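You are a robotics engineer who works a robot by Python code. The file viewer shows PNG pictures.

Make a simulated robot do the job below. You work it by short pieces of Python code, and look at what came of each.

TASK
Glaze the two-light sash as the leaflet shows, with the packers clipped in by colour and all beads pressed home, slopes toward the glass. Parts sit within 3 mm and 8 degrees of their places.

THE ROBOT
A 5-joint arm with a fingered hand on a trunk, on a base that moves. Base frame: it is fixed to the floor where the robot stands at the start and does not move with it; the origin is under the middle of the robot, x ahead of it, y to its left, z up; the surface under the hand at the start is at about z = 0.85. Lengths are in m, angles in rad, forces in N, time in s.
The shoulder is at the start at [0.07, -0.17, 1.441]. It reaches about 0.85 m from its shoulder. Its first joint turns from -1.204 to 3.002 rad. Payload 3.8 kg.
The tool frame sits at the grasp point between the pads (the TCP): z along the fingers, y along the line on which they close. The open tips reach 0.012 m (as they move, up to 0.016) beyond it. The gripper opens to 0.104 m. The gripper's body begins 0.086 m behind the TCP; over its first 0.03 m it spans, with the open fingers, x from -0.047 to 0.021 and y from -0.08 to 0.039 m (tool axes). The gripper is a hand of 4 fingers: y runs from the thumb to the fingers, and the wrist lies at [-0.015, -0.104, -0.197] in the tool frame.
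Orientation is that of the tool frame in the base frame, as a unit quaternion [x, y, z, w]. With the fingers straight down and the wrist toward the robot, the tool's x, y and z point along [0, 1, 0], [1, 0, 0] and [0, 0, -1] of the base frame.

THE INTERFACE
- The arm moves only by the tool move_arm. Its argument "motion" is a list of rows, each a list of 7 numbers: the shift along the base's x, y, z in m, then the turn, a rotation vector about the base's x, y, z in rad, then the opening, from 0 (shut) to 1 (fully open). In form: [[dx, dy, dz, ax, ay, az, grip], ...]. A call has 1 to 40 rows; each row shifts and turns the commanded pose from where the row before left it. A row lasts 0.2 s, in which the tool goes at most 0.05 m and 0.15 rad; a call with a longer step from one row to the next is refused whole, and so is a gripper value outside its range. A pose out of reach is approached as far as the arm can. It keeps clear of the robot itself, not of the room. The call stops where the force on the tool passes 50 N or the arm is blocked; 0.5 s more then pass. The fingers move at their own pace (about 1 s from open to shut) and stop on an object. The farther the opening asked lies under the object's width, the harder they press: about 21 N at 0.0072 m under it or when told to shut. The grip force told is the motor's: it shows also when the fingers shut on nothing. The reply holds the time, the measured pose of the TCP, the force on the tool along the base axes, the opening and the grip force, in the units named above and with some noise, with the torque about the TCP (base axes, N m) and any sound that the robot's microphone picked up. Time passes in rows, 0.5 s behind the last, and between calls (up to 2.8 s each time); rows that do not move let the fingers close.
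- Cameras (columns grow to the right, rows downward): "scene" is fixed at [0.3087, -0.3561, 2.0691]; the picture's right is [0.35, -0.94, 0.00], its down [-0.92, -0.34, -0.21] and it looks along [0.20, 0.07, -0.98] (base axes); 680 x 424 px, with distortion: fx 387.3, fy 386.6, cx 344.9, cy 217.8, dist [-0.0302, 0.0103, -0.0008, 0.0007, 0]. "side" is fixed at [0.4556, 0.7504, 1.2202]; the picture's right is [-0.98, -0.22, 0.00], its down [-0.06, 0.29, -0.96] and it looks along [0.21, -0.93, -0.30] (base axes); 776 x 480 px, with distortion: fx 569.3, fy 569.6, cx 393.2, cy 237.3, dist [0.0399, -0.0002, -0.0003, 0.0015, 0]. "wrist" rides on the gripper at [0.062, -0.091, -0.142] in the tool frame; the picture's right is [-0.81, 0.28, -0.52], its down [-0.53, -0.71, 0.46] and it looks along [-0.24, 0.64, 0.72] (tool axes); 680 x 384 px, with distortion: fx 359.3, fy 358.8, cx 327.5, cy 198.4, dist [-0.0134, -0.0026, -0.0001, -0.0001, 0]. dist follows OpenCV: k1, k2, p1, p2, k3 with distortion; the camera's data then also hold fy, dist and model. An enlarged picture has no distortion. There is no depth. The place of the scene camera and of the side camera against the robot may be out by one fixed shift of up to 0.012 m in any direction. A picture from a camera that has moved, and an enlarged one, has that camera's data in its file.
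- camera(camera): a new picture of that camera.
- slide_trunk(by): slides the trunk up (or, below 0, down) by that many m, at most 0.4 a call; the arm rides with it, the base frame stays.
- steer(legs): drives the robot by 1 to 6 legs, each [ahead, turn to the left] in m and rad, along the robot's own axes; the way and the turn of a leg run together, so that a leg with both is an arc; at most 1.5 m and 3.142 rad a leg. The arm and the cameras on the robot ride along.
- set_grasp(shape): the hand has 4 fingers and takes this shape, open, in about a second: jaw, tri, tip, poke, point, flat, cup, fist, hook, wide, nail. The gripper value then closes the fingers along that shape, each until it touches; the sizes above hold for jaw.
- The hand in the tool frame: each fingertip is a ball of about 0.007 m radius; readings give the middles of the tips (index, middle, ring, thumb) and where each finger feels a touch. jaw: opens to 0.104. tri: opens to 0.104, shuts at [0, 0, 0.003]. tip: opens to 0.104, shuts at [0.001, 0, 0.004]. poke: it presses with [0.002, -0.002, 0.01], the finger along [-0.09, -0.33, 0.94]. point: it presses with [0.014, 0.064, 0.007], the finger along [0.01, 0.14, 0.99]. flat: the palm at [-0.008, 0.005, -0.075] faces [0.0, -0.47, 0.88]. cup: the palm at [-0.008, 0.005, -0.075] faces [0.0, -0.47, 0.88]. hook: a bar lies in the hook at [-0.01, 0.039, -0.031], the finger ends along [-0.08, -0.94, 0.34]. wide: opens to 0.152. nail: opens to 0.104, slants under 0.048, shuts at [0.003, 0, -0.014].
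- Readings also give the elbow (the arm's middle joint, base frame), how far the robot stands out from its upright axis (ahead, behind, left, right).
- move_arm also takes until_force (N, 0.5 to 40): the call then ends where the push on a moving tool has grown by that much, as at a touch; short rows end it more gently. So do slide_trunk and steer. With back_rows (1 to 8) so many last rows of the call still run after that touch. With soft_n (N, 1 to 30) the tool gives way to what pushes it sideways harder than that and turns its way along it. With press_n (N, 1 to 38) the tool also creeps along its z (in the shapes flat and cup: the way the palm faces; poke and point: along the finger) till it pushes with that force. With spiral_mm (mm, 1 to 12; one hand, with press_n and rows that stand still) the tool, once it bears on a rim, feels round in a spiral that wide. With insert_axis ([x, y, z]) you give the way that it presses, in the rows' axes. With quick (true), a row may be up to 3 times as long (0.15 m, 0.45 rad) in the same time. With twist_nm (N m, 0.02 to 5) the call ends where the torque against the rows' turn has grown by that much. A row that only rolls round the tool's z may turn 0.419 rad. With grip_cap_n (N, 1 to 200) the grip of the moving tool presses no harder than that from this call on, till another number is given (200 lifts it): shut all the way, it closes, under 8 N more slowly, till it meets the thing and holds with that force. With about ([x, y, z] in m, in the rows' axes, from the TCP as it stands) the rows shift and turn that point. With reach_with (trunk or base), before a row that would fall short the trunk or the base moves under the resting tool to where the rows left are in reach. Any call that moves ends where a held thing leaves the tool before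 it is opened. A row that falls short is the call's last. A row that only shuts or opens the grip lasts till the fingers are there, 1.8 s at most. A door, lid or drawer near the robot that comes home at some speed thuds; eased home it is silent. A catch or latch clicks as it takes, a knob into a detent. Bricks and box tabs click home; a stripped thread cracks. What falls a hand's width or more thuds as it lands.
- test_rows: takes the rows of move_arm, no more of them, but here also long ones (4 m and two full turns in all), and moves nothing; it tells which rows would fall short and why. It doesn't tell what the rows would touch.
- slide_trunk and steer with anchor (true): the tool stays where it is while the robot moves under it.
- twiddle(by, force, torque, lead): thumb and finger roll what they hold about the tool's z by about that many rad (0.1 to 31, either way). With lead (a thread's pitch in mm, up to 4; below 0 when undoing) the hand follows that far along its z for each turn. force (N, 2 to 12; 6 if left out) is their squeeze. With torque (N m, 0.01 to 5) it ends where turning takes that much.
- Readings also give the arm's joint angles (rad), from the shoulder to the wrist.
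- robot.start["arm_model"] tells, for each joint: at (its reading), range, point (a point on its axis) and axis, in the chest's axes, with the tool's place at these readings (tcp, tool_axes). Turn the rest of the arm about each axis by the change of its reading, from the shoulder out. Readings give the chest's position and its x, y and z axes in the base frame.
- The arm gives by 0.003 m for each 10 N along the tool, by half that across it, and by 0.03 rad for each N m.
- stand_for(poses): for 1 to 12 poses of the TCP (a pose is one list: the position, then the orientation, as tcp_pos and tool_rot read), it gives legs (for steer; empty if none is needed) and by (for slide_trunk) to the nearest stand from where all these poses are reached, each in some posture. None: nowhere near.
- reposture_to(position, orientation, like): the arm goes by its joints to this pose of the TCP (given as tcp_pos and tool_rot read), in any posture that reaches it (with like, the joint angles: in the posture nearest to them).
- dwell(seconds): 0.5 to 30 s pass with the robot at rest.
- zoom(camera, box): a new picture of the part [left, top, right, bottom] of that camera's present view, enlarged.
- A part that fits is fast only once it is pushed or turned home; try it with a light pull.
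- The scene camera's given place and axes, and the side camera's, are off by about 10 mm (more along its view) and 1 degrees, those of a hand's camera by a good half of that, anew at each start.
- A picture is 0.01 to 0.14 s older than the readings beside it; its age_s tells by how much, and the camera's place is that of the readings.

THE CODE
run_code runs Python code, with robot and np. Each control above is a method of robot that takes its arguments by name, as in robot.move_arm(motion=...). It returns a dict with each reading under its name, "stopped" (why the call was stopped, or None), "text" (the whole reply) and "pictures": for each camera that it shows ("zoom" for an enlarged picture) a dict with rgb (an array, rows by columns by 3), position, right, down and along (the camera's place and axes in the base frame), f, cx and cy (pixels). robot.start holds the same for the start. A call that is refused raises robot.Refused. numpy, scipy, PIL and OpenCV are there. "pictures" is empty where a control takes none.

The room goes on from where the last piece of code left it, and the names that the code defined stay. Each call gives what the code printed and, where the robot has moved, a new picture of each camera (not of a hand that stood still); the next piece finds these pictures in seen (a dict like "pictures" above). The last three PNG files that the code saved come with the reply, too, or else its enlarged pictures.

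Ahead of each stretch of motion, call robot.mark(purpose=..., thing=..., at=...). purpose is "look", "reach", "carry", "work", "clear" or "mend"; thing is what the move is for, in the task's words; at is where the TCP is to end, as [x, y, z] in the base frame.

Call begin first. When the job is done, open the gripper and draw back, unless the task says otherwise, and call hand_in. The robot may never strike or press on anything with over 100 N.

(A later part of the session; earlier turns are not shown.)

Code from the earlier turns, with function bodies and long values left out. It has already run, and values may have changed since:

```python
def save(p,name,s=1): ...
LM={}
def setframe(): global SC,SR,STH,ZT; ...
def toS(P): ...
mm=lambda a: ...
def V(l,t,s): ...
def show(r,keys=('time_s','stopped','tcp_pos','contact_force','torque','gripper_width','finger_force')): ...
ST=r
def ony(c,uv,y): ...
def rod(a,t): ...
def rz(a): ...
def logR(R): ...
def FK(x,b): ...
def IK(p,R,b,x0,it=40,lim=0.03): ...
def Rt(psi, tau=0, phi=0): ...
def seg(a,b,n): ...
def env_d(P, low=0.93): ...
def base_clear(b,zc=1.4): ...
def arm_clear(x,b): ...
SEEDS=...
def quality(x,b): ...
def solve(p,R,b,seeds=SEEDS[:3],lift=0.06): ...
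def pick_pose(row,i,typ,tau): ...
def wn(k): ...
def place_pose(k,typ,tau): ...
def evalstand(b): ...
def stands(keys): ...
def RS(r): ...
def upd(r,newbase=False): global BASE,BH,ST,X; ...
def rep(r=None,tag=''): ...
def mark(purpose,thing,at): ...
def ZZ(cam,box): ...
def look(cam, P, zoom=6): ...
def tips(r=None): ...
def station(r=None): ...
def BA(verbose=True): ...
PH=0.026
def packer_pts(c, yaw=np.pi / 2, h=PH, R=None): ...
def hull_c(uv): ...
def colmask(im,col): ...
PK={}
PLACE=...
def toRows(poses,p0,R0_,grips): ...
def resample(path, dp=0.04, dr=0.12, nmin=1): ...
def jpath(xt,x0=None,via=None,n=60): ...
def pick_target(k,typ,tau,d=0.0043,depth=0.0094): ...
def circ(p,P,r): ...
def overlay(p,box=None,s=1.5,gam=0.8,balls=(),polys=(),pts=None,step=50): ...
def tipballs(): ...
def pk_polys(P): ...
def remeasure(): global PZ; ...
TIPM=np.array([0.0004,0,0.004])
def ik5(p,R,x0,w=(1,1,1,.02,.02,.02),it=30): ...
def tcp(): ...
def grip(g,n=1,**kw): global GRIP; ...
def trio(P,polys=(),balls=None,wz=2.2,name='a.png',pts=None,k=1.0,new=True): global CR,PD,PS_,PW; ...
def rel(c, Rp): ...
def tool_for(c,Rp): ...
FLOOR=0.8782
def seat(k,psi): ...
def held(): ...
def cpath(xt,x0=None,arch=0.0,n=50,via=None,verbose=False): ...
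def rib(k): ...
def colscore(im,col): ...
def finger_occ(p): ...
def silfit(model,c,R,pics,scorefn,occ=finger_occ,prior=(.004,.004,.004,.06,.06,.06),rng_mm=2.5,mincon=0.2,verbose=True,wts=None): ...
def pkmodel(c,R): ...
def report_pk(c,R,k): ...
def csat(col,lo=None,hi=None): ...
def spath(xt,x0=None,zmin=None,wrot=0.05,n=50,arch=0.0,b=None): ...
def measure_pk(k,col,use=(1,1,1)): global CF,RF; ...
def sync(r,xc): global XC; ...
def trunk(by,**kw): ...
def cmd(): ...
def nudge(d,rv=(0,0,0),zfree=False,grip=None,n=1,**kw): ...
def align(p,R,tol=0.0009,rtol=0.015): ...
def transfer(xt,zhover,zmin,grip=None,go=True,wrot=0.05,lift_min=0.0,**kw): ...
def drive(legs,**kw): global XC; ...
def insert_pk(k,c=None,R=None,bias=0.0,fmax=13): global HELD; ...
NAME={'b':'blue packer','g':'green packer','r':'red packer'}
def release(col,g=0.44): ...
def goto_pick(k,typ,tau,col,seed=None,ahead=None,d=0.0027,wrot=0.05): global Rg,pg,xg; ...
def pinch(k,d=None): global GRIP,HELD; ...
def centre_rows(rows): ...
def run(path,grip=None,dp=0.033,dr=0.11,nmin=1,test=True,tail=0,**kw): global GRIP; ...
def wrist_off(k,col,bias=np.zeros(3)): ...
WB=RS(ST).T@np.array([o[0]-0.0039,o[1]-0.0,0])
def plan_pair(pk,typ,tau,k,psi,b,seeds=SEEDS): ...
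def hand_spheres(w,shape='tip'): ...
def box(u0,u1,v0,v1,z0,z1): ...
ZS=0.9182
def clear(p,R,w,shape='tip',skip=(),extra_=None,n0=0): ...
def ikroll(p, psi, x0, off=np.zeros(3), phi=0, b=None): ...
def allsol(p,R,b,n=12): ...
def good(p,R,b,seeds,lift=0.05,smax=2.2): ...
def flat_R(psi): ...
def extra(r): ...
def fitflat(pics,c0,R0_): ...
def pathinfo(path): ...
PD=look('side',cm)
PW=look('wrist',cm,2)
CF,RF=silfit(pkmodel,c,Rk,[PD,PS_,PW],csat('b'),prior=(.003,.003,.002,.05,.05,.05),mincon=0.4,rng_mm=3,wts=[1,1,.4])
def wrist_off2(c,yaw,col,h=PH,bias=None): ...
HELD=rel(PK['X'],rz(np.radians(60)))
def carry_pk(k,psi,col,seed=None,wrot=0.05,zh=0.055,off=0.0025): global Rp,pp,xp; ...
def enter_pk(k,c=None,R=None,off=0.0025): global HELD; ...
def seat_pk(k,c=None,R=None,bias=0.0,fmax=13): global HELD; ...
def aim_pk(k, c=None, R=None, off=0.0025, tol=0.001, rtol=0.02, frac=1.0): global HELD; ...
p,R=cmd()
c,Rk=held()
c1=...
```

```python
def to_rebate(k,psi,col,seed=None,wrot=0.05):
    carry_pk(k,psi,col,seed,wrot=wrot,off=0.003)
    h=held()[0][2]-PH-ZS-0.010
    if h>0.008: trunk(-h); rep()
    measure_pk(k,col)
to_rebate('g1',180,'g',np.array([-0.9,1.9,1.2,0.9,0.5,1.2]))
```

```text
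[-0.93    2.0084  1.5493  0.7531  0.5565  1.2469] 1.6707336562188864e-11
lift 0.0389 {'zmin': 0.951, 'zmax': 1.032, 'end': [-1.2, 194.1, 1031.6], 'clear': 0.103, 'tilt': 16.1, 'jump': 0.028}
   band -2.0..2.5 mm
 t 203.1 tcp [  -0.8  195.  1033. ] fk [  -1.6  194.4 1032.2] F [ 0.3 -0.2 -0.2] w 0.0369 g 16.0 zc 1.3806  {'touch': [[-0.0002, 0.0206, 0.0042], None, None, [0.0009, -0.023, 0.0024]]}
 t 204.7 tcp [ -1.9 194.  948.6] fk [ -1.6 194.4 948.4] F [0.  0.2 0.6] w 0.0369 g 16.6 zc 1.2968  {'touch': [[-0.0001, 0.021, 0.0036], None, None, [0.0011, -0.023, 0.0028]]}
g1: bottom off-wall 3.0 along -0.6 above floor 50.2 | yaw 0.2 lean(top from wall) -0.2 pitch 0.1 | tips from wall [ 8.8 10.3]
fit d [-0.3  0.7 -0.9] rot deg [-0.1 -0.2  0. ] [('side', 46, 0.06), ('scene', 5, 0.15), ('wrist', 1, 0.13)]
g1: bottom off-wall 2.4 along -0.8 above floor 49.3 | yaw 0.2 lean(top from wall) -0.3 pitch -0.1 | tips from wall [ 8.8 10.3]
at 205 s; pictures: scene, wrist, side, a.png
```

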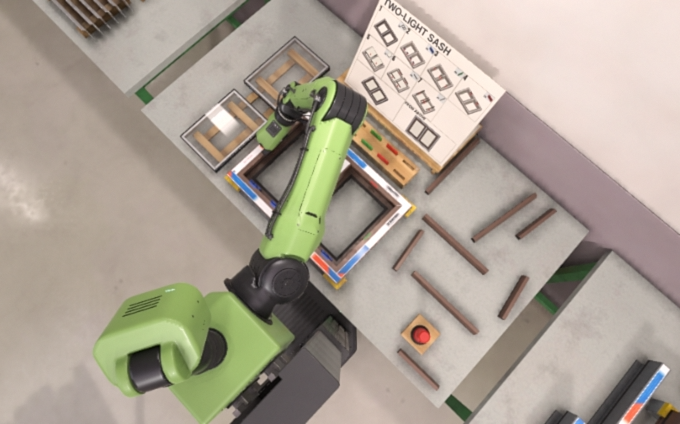

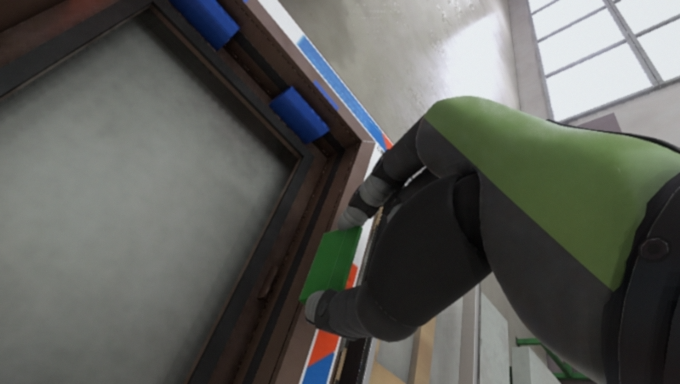

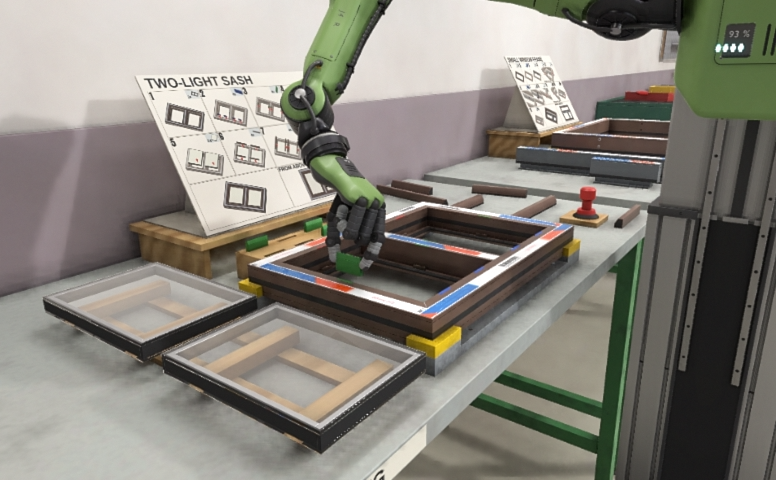

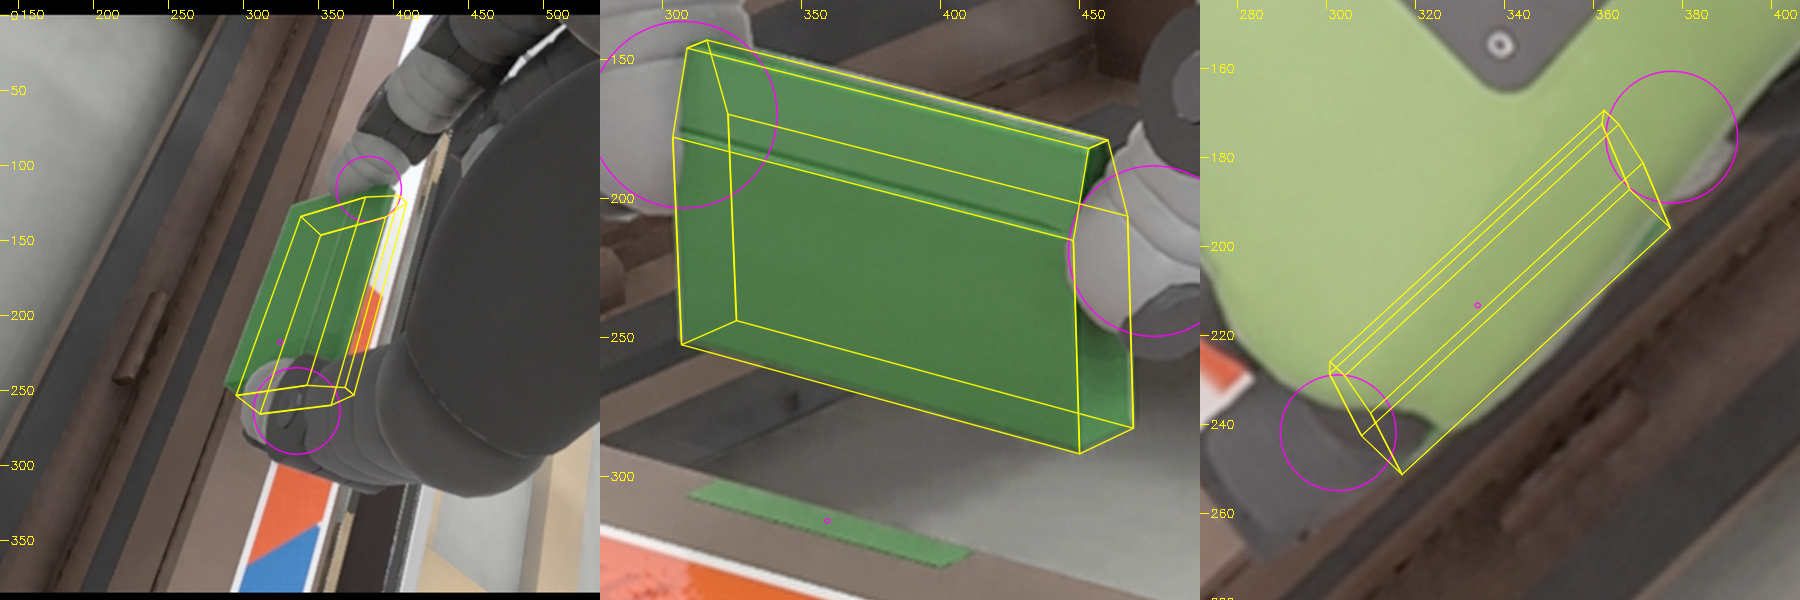

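```python
def enter_pk(k,off=0.0024,frac=0.0):
    global HELD
    HELD=rel(CF,RF); bot=CF-RF[:,2]*PH; n=wn(k); o=(bot[:2]-np.array(PLACE[k]))@n
    if o<0.0014 or frac>0: aim_pk(k,off=off,frac=frac)
    h=held()[0][2]-PH-FLOOR
    trunk(-(h-0.0105),until_force=4); rep(); report_pk(*held(),k)
    c,Rk=held(); trio(c-[0,0,.015],polys=pk_polys(packer_pts(c,R=Rk))+[rib(k)] if np.ndim(rib(k))==2 else pk_polys(packer_pts(c,R=Rk))+list(rib(k)),k=0.9)
enter_pk('g1')
```

```text
t 207.6 tcp [ -1.5 193.6 908.3] fk [ -1.6 194.6 909.3] F [-0.2 -0.5  0.1] w 0.0369 g 16.3 zc 1.258  {'touch': [[-0.0002, 0.021, 0.0037], None, None, [0.0, -0.0228, 0.0034]]}
g1: bottom off-wall 2.4 along -0.5 above floor 9.6 | yaw 0.2 lean(top from wall) -0.3 pitch -0.3 | tips from wall [ 9.2 10.3]
at 208 s; pictures: scene, wrist, side, a.png
```

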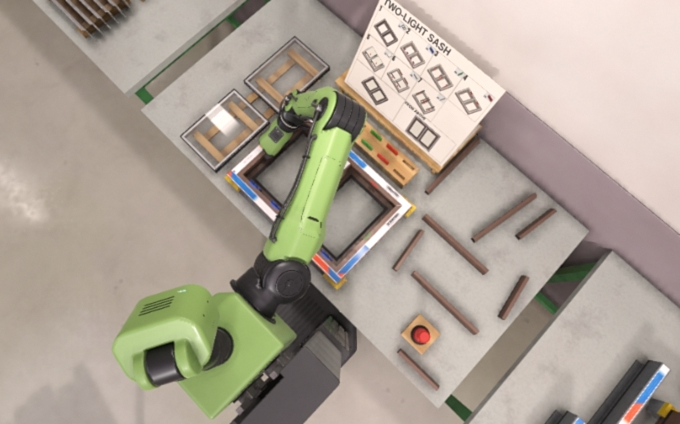

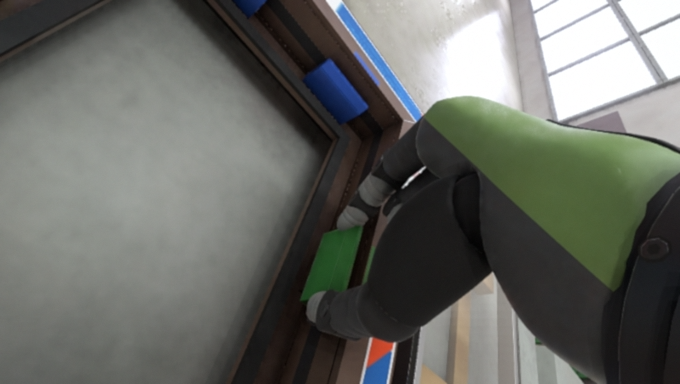

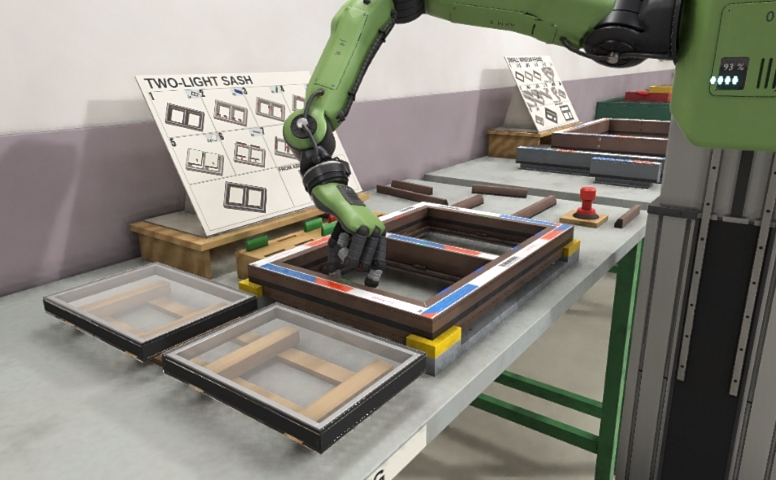

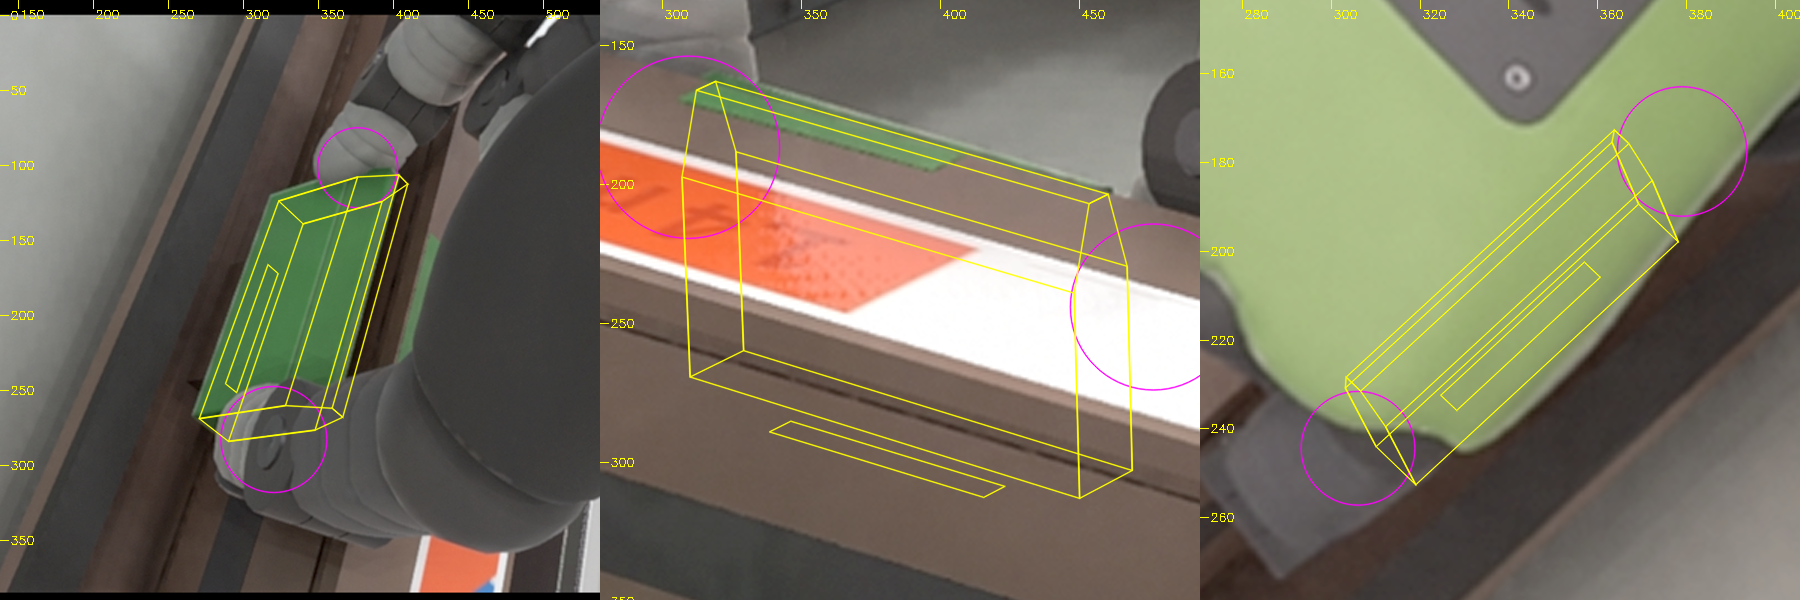

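```python
def seat_pk(k,bias=0.0,fmax=15):
    c,R=held(); pc,Rc=cmd(); c=c+0.5*(pc-tcp())*[1,1,0]; bot=c-R[:,2]*PH; d=np.r_[np.array(PLACE[k])+wn(k)*bias-bot[:2],0]
    mark('work',NAME[k[0]],tcp()+d+[0,0,FLOOR-bot[2]])
    if np.linalg.norm(d)>0.0006: nudge(d,zfree=True); rep(); report_pk(*held(),k)
    h=lambda:held()[0][2]-PH-FLOOR
    if np.linalg.norm(ST['contact_force'])>8: print('force before rib'); return False
    for i in range(2):
        r=trunk(-(h()+0.006),until_force=fmax); rep(); report_pk(*held(),k)
        if 'snap' in r['text']: return True
        if h()>0.0055: break
    return False
ok=seat_pk('g1'); print(ok)
c,Rk=held(); trio(c-[0,0,.015],polys=pk_polys(packer_pts(seat('g1',180)[0],yaw=0)),k=0.9)
```

```text
t 208.3 tcp [ -0.4 196.6 911.1] fk [ -0.6 196.1 911.9] F [ 0.1 -1.6  0.1] w 0.0368 g 16.1 zc 1.2582  {'touch': [[-0.0002, 0.0206, 0.0037], None, None, [-0.0005, -0.0233, 0.0028]]}
g1: bottom off-wall 0.2 along 0.5 above floor 12.3 | yaw 0.2 lean(top from wall) -0.3 pitch -0.1 | tips from wall [6.2 7.3]
   >> heard: snap
 t 210.4 tcp [ -2.1 197.7 896.7] fk [ -1.3 198.5 895.5] F [ 1.9 -7.9  7.5] w 0.0381 g 18.0 zc 1.2371 the force on the tool changed by as much as was asked; the commanded pose is now the measured one {'touch': [[-0.0009, 0.0218, 0.0063], None, None, [0.001, -0.0249, 0.0042]], 'heard': 'snap'}
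g1: bottom off-wall -1.4 along -0.8 above floor -3.1 | yaw 0.1 lean(top from wall) -0.6 pitch 0.1 | tips from wall [6.4 7.5]
True
at 210 s; pictures: scene, wrist, side, a.png
```

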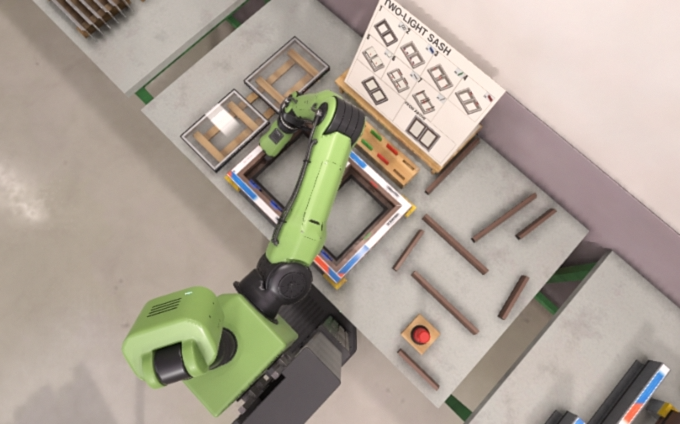

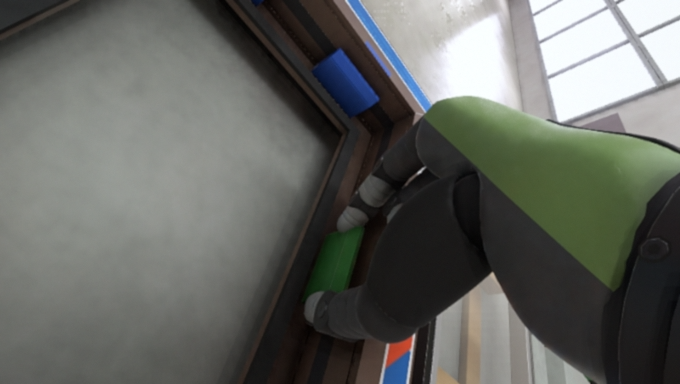

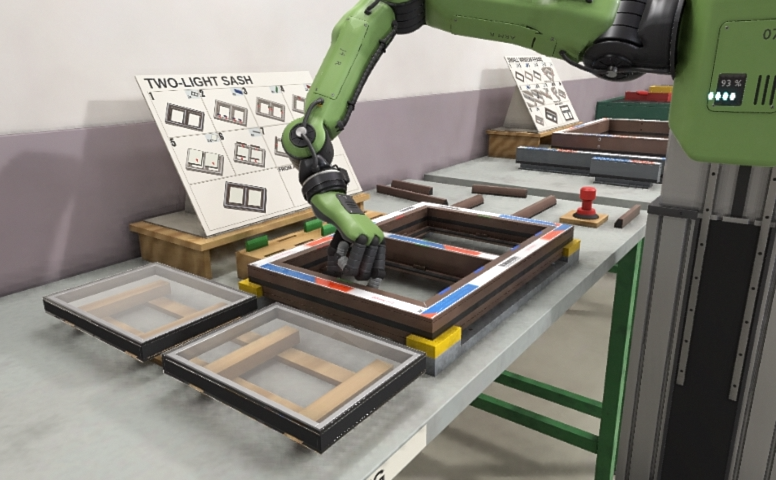

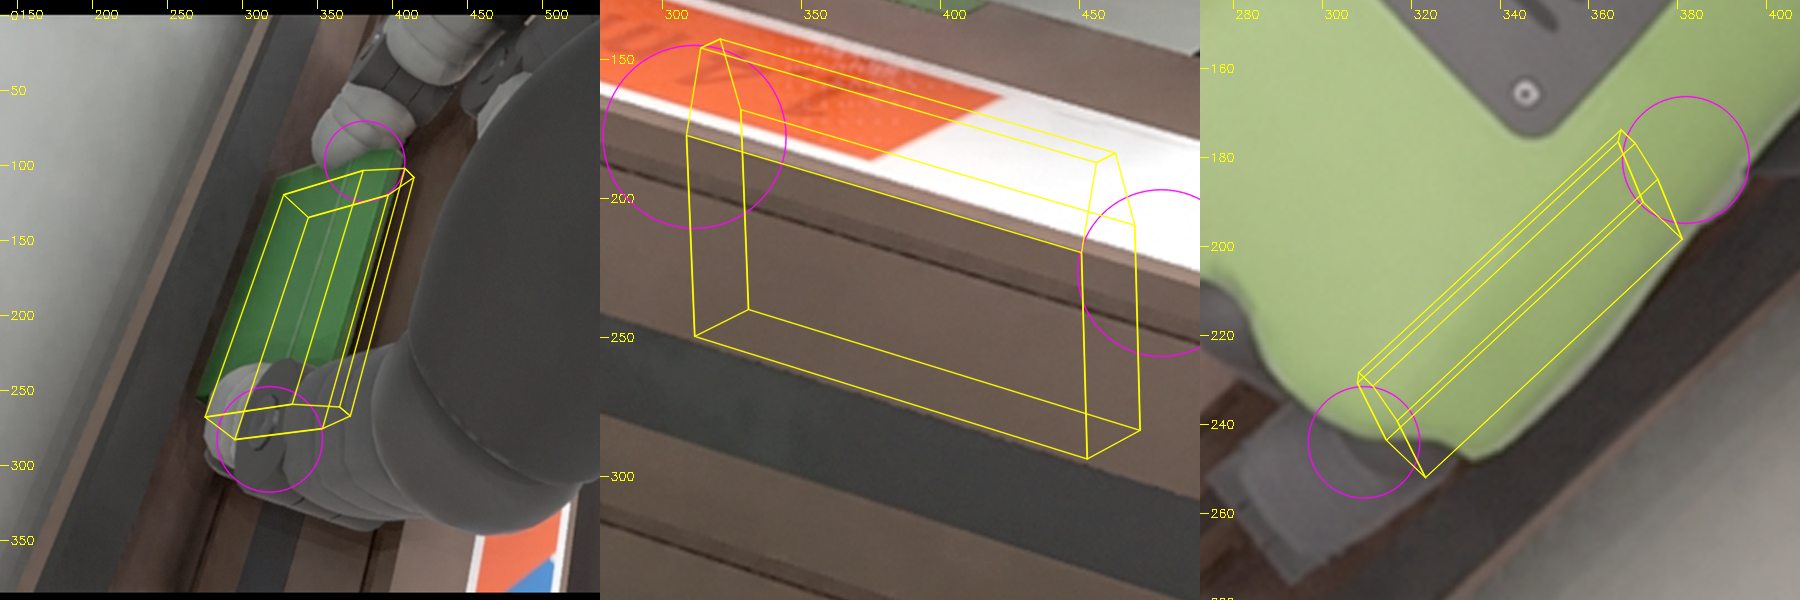

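```python
def pick_report(k,col):
    p,R=cmd(); a=p+R@TIPM-PK[k]; b=tcp()+R@TIPM-PK[k]; o,h=wrist_off(k,col,WB); print('cmd',mm(a),'read',mm(b),mm(tips()[[0,3]]-PK[k])); return a,b,o
release('g'); rep()
goto_pick('N2','P',10,'g',SEEDS[0],d=0.0019)
a,b,o=pick_report('N2','g')
```

```text
t 211.9 tcp [ -2.4 196.3 896.3] fk [ -2.5 197.2 896.1] F [ 1.3 -2.4  0.4] w 0.0456 g 0.0 zc 1.2385  {'touch': [[-0.004, 0.027, 0.0101], None, None, [-0.0041, -0.0332, 0.0094]]}
[-0.9492  1.3487  1.0097  0.7035  1.4528  1.3755] 6.597135531909912e-10 0.06046912293133204
lift 0.1734 {'zmin': 0.947, 'zmax': 1.069, 'end': [218.0, 0.4, 946.7], 'clear': 0.08, 'tilt': 15.6, 'jump': 0.023}
   band -2.5..2.5 mm
 t 218.2 tcp [215.8  -0.6 945.9] fk [216.7   0.3 946.2] F [-0.4  0.1  0.4] w 0.0569 g 0.0 zc 1.4111  
 t 219.3 tcp [216.7   0.9 912.5] fk [216.6   0.5 912.7] F [ 0.4  0.2 -0.2] w 0.0569 g 0.1 zc 1.3768  
[[  1.   36.7  -8.3]
 [  1.1 -36.5  -7.3]]
tips minus packer top (wrist camera) [ 2.6  1.9 -8.8] in tool [ 4.5 -1.9 -4.2]
cmd [ 0.9  0.1 -9.1] read [ 0.5  0.3 -8.7] [[  1.   36.7  -8.3]
 [  1.1 -36.5  -7.3]]
at 219 s; pictures: scene, wrist, side, a.png
```

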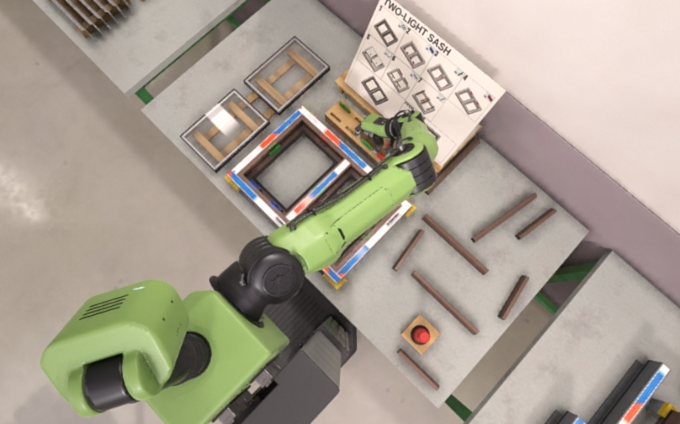

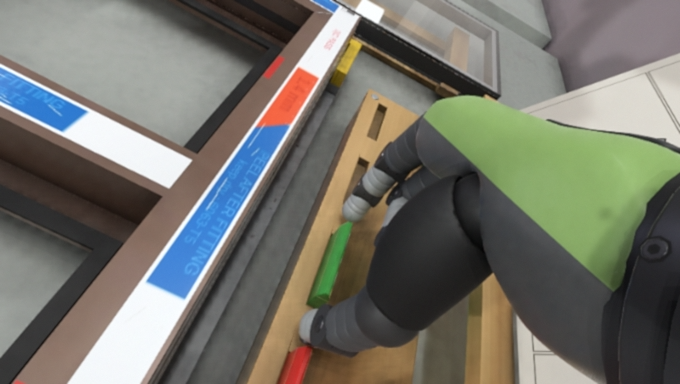

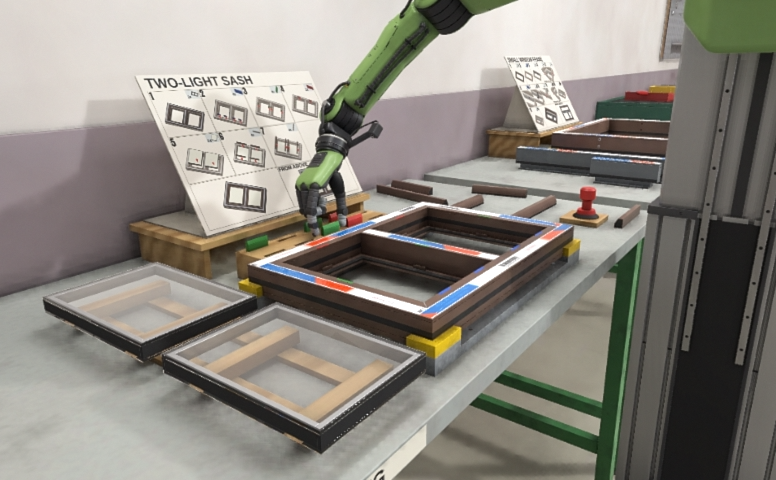

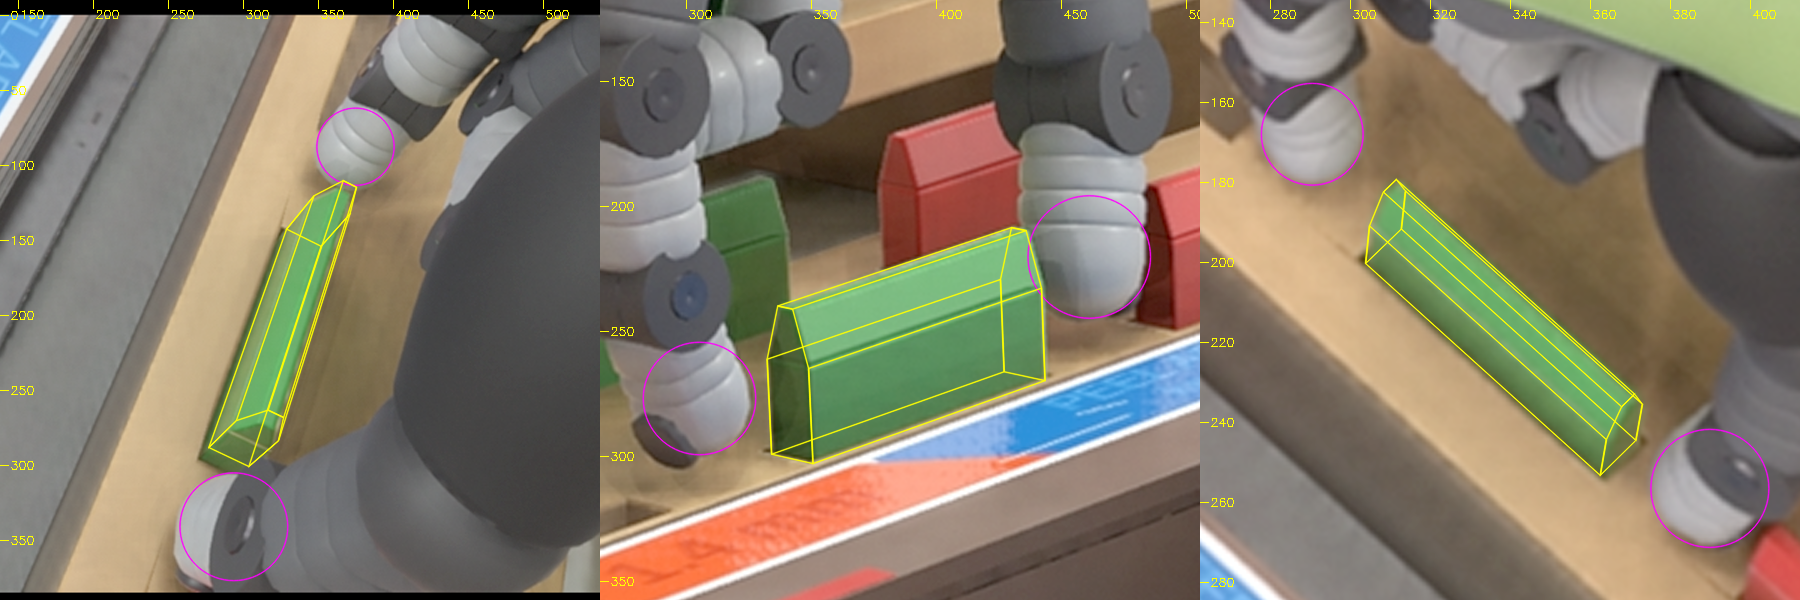

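```python
def grip_ok():
    t=ST['touch']; ok=t[0] is not None and t[3] is not None and 0.0352<ST['gripper_width']<0.0395 and abs(t[0][2]-0.004)<0.0028 and abs(t[3][2]-0.003)<0.0028 and np.linalg.norm(ST['contact_force'][:2])<2.6
    print('grip ok',ok); return ok
pinch('N2')
if grip_ok():
    HELD=(HELD[0]+[0.0008,0,0],HELD[1]); to_rebate('g3',0,'g',np.array([-0.92,1.02,2.39,-1.6,2.43,1.33]))
else:
    c,Rk=held(); trio(c-[0,0,.005],polys=pk_polys(packer_pts(c,R=Rk,h=0.0197)))
```

```text
t 220.4 tcp [217.    0.7 911.9] fk [217.    0.  912.2] F [-0.5 -1.   0.4] w 0.0377 g 20.6 zc 1.3767  {'touch': [[-0.0002, 0.0213, 0.0049], None, None, [-0.0005, -0.0218, 0.0029]]}
held [ 2.9  0.  -4.9]
grip ok True
[-0.9281  1.0381  2.3873 -1.5944  2.4467  1.3326] 1.3217769293156666e-08
lift 0.038 {'zmin': 0.949, 'zmax': 0.98, 'end': [1.2, -25.3, 980.4], 'clear': 0.077, 'tilt': 15.9, 'jump': 0.087}
   band -2.0..2.0 mm
 t 225.6 tcp [  0.2 -25.  981.9] fk [ -0.3 -25.6 982. ] F [ 0.1  0.4 -0.3] w 0.0375 g 17.4 zc 1.4143  {'touch': [[0.0, 0.0217, 0.004], None, None, [-0.0006, -0.0228, 0.0031]]}
 t 226.6 tcp [  0.7 -26.5 949.1] fk [  0.6 -25.1 949.2] F [ 0.9  0.  -0.8] w 0.0375 g 17.8 zc 1.3829  {'touch': [[-0.0001, 0.0222, 0.004], None, None, [0.0003, -0.0225, 0.0031]]}
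g3: bottom off-wall 3.4 along -0.6 above floor 50.4 | yaw -0.0 lean(top from wall) 0.2 pitch 0.2 | tips from wall [11.4 11.4]
fit d [ 2.8 -2.2  0.1] rot deg [0.1 0.  0.8] [('side', 44, 0.2), ('scene', 0, None), ('wrist', 15, 0.14)]
g3: bottom off-wall 5.5 along 2.2 above floor 50.5 | yaw -0.8 lean(top from wall) 0.3 pitch 0.2 | tips from wall [11.4 11.4]
at 227 s; pictures: scene, wrist, side, a.png
```

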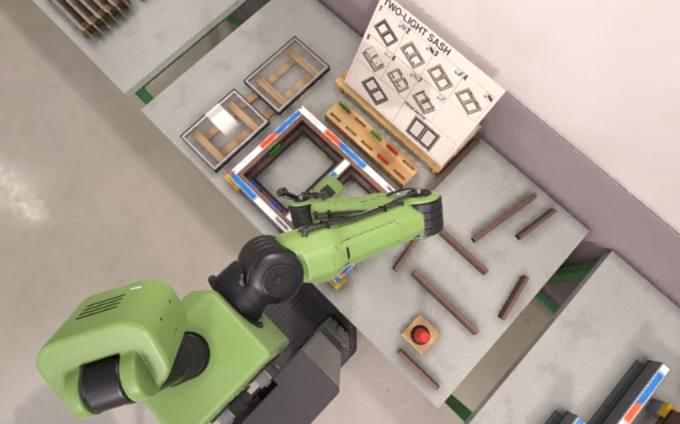

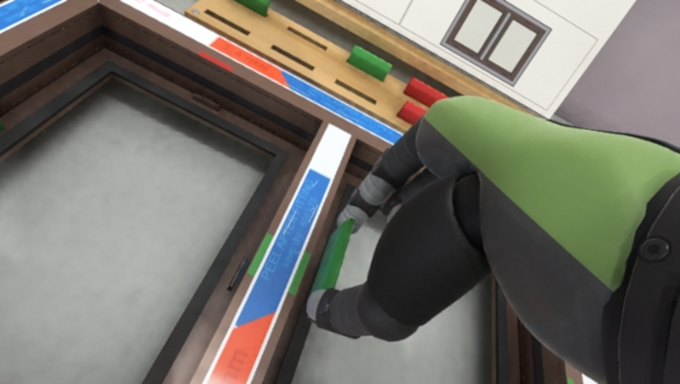

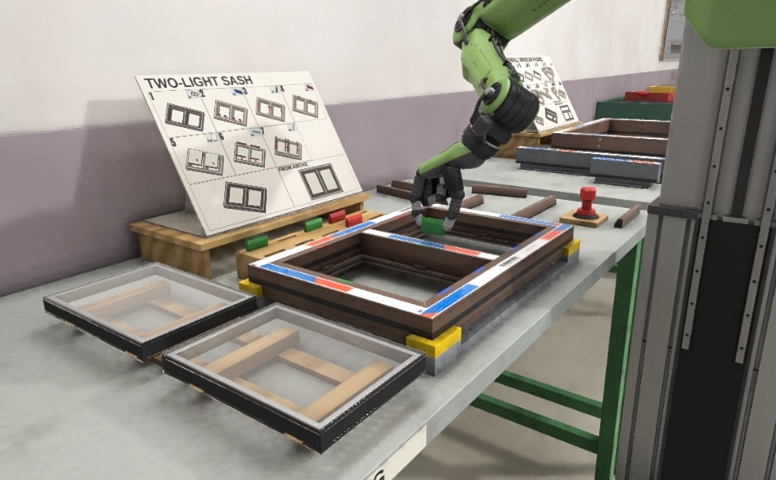

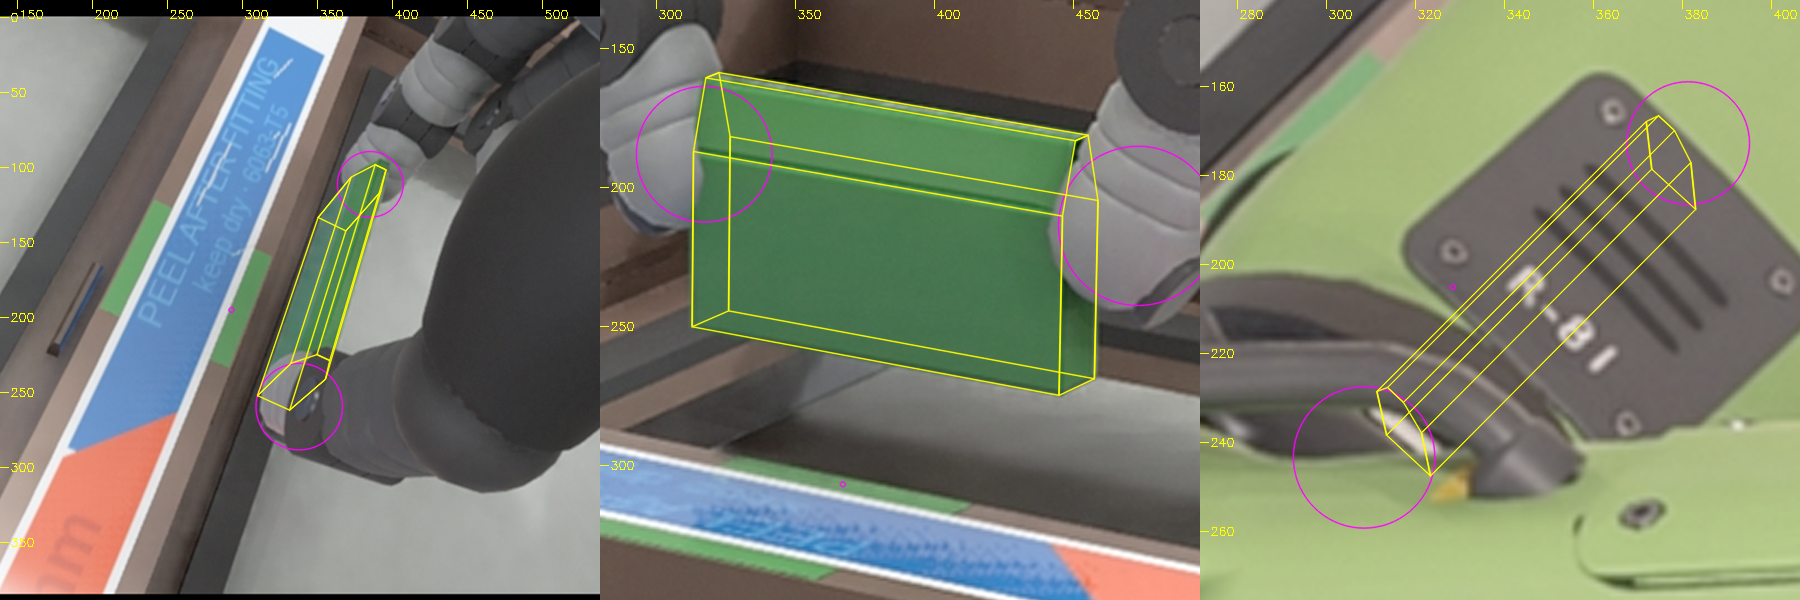

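```python
print({k:mm(toS(LM[k])) for k in LM if k[0] in 'gr' and len(k)==2})
def markmodel(k,L=0.030,W=0.0052):
    n=np.r_[wn(k),0]; t=np.array([-n[1],n[0],0])
    Q=np.array([s*t*L/2+q*n*W/2 for s,q in((1,1),(1,-1),(-1,-1),(-1,1))])
    return lambda c,R:Q@R.T+c
def shifted(p,d):
    q=dict(p); q['position']=np.array(p['position'])+SR@np.array(d); return q
PWf=look('wrist',toS(LM['g3'])+[0,0.008,0],2.6)
c0=toS(LM['g3'])
save(overlay(PWf,s=2.2,polys=[markmodel(k)(toS(LM[k]),np.eye(3)) for k in('g2','g3')]+[rib('g2')],gam=.7),'a.png')
```

```text
{'g1': array([ -0.2, 207.2, 918.4]), 'g2': array([ -0.2,  12.7, 918.4]), 'g3': array([ -0.3, -12.3, 918.4]), 'g4': array([  -0.2, -206.7,  918.4]), 'r1': array([131.8, 110. , 918.3]), 'r2': array([ 131.8, -109.5,  918.3])}
at 227 s; pictures: a.png
```

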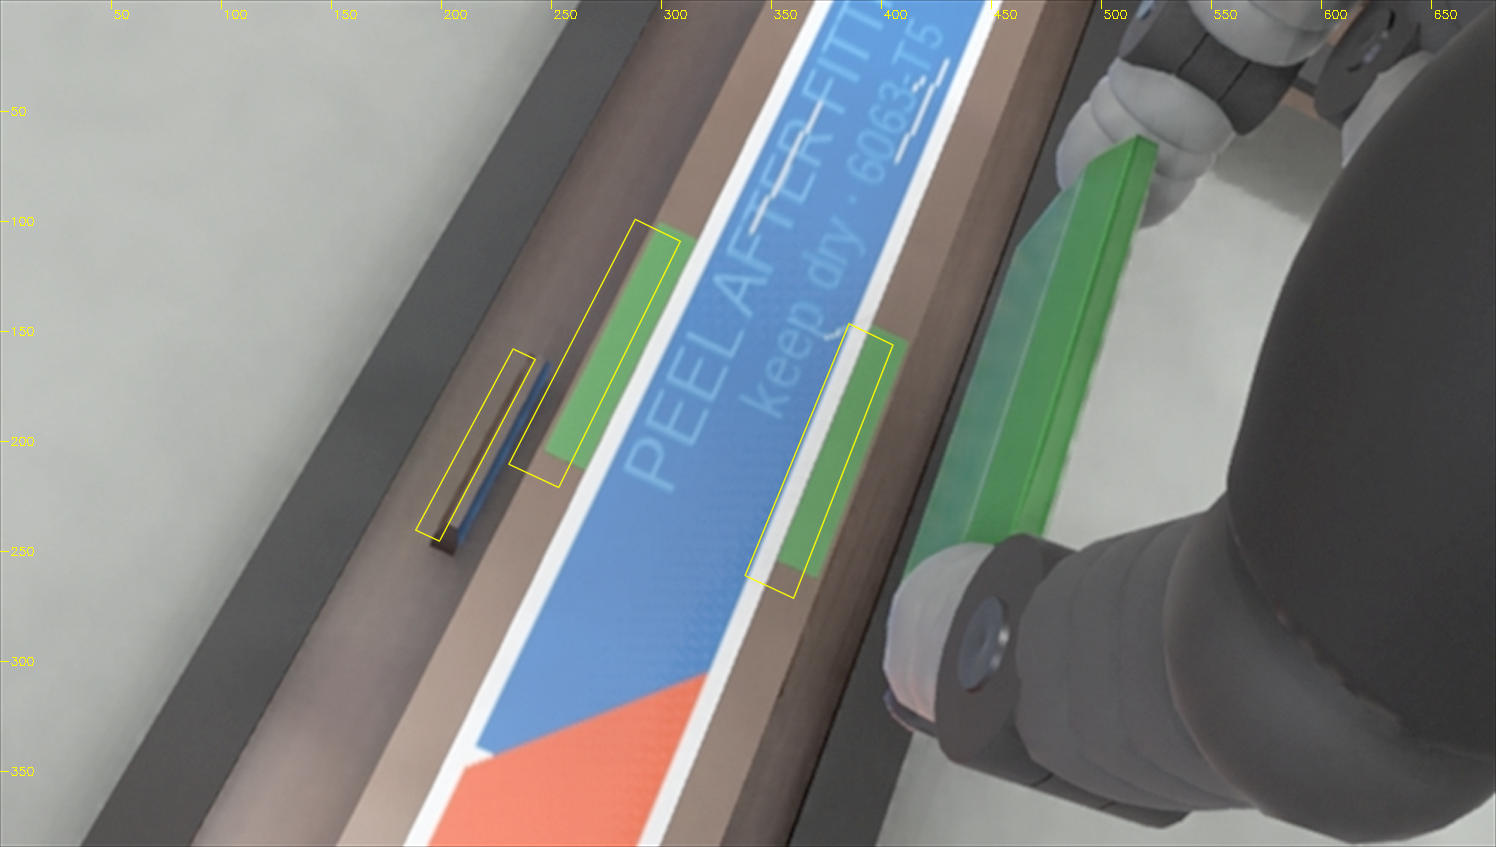

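```python
def wrist_corr(p,keys,col):
    ds=[]
    for k in keys:
        c0=toS(LM[k]); sc=lambda im:np.clip(colscore(im,col)/{'g':.2,'r':.5,'b':.3}[col],0,1)
        c,R=silfit(markmodel(k,0.028,0.0046),c0,np.eye(3),[p],sc,occ=None,prior=(.005,.005,.00005,.0001,.0001,.0001),rng_mm=4,mincon=0.3)
        ds.append(c0-c)
    d=np.mean(ds,0); print('camera shift',mm(d)); return shifted(p,d),d
q,d=wrist_corr(PWf,['g2','g3'],'g')
c,Rk=held()
CF,RF=silfit(pkmodel,c,Rk,[PD,q],csat('g'),prior=(.003,.003,.003,.012,.012,.02),mincon=0.3,rng_mm=2.5); report_pk(CF,RF,'g3')
save(overlay(q,s=2.2,polys=[markmodel(k,.028,.0046)(toS(LM[k]),np.eye(3)) for k in('g2','g3')]+[rib('g2')]+pk_polys(packer_pts(CF,R=RF)),gam=.7),'a.png')
```

```text
fit d [ 1.7 -2.   0. ] rot deg [ 0. -0. -0.] [('wrist', 39, 0.04)]
fit d [ 1.8 -1.8  0. ] rot deg [-0. -0. -0.] [('wrist', 39, 0.03)]
camera shift [-1.8  1.9 -0. ]
fit d [ 1.9 -0.5  0.6] rot deg [0.1 0.1 0.5] [('side', 45, 0.19), ('wrist', 21, 0.04)]
g3: bottom off-wall 3.8 along 1.3 above floor 51.0 | yaw -0.6 lean(top from wall) 0.3 pitch 0.3 | tips from wall [11.4 11.4]
at 227 s; pictures: a.png
```

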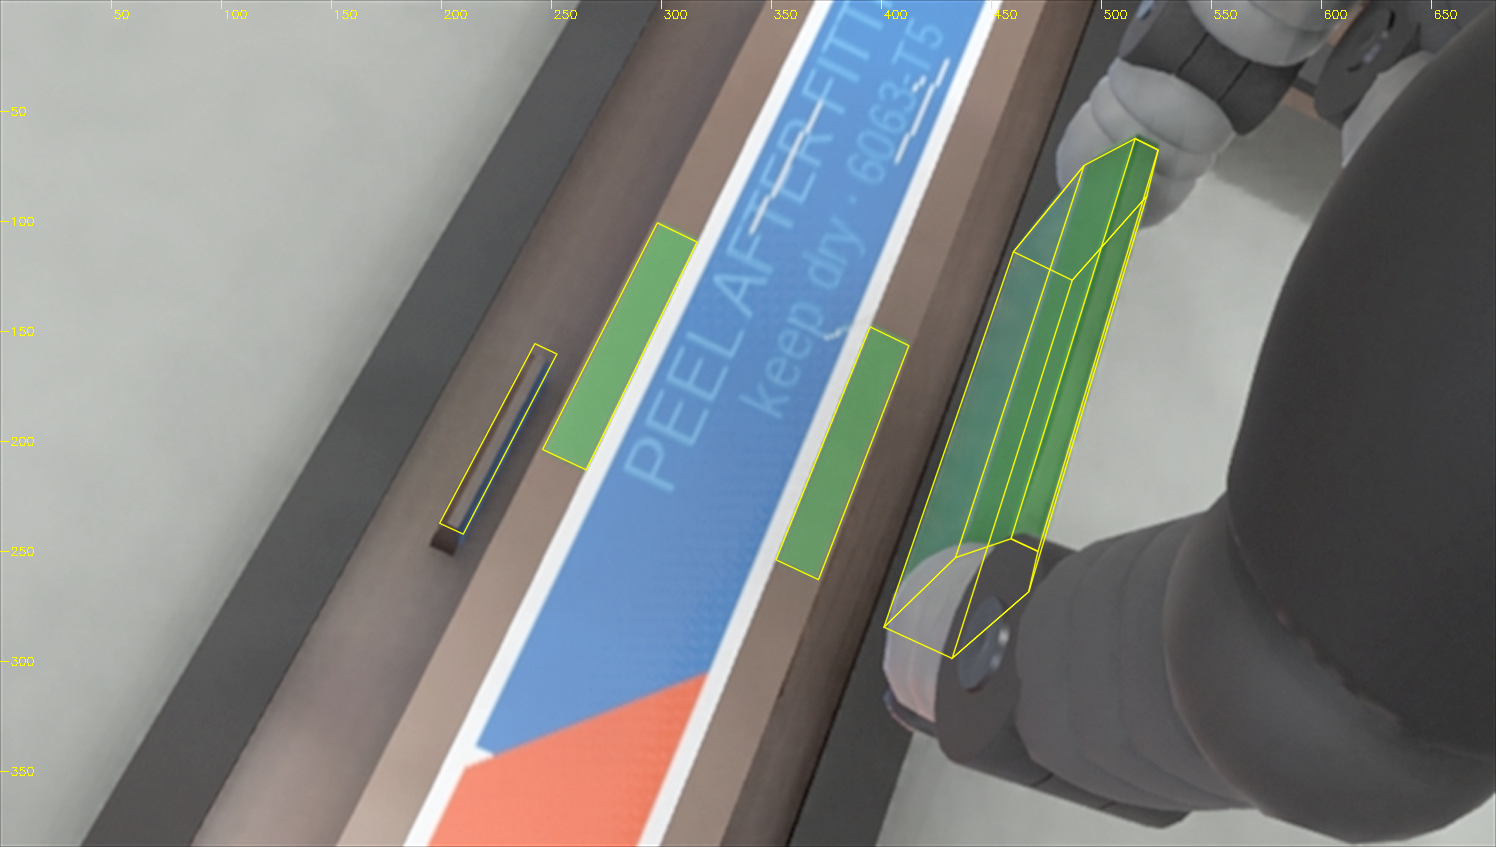

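```python
def enter_pk(k,off=0.0024,frac=0.0):
    global HELD
    HELD=rel(CF,RF); bot=CF-RF[:,2]*PH; n=wn(k); o=(bot[:2]-np.array(PLACE[k]))@n
    if o<0.0014 or frac>0: aim_pk(k,off=off,frac=frac)
    h=held()[0][2]-PH-FLOOR
    r=trunk(-(h-0.0115),until_force=4); rep(); report_pk(*held(),k); return not r['stopped']
if enter_pk('g3'): ok=seat_pk('g3'); print(ok)
c,Rk=held(); trio(c-[0,0,.015],polys=pk_polys(packer_pts(seat('g3',0)[0],yaw=0)),k=0.9)
```

```text
t 229.6 tcp [  1.4 -25.  908.6] fk [  0.4 -25.7 908.3] F [ 0.3 -0.7  0.2] w 0.0378 g 17.5 zc 1.3423  {'touch': [[0.0014, 0.022, 0.0039], None, None, [0.0012, -0.0226, 0.0023]]}
g3: bottom off-wall 3.4 along 1.5 above floor 10.3 | yaw -0.5 lean(top from wall) 0.2 pitch 0.3 | tips from wall [8.9 8.6]
 t 230.2 tcp [ -0.3 -21.  908.8] fk [ -0.8 -22.2 908.3] F [ 0.6 -0.9  0. ] w 0.0362 g 15.3 zc 1.3426  {'touch': [[-0.0014, 0.022, 0.0041], None, None, [-0.0002, -0.0218, 0.0027]]}
g3: bottom off-wall -0.3 along -0.0 above floor 10.4 | yaw -0.5 lean(top from wall) 0.2 pitch 0.3 | tips from wall [5.9 6. ]
   >> heard: snap
 t 232.0 tcp [ -3.3 -20.7 895.7] fk [ -1.9 -20.7 895.8] F [ 3.1 -0.4 13. ] w 0.0383 g 21.5 zc 1.3263  {'touch': [[-0.0002, 0.0238, 0.0024], None, None, [0.0011, -0.0211, 0.0029]], 'heard': 'snap'}
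g3: bottom off-wall -1.3 along -2.0 above floor -2.4 | yaw -0.7 lean(top from wall) 0.4 pitch 0.2 | tips from wall [5.2 6.3]
True
at 232 s; pictures: scene, wrist, side, a.png
```

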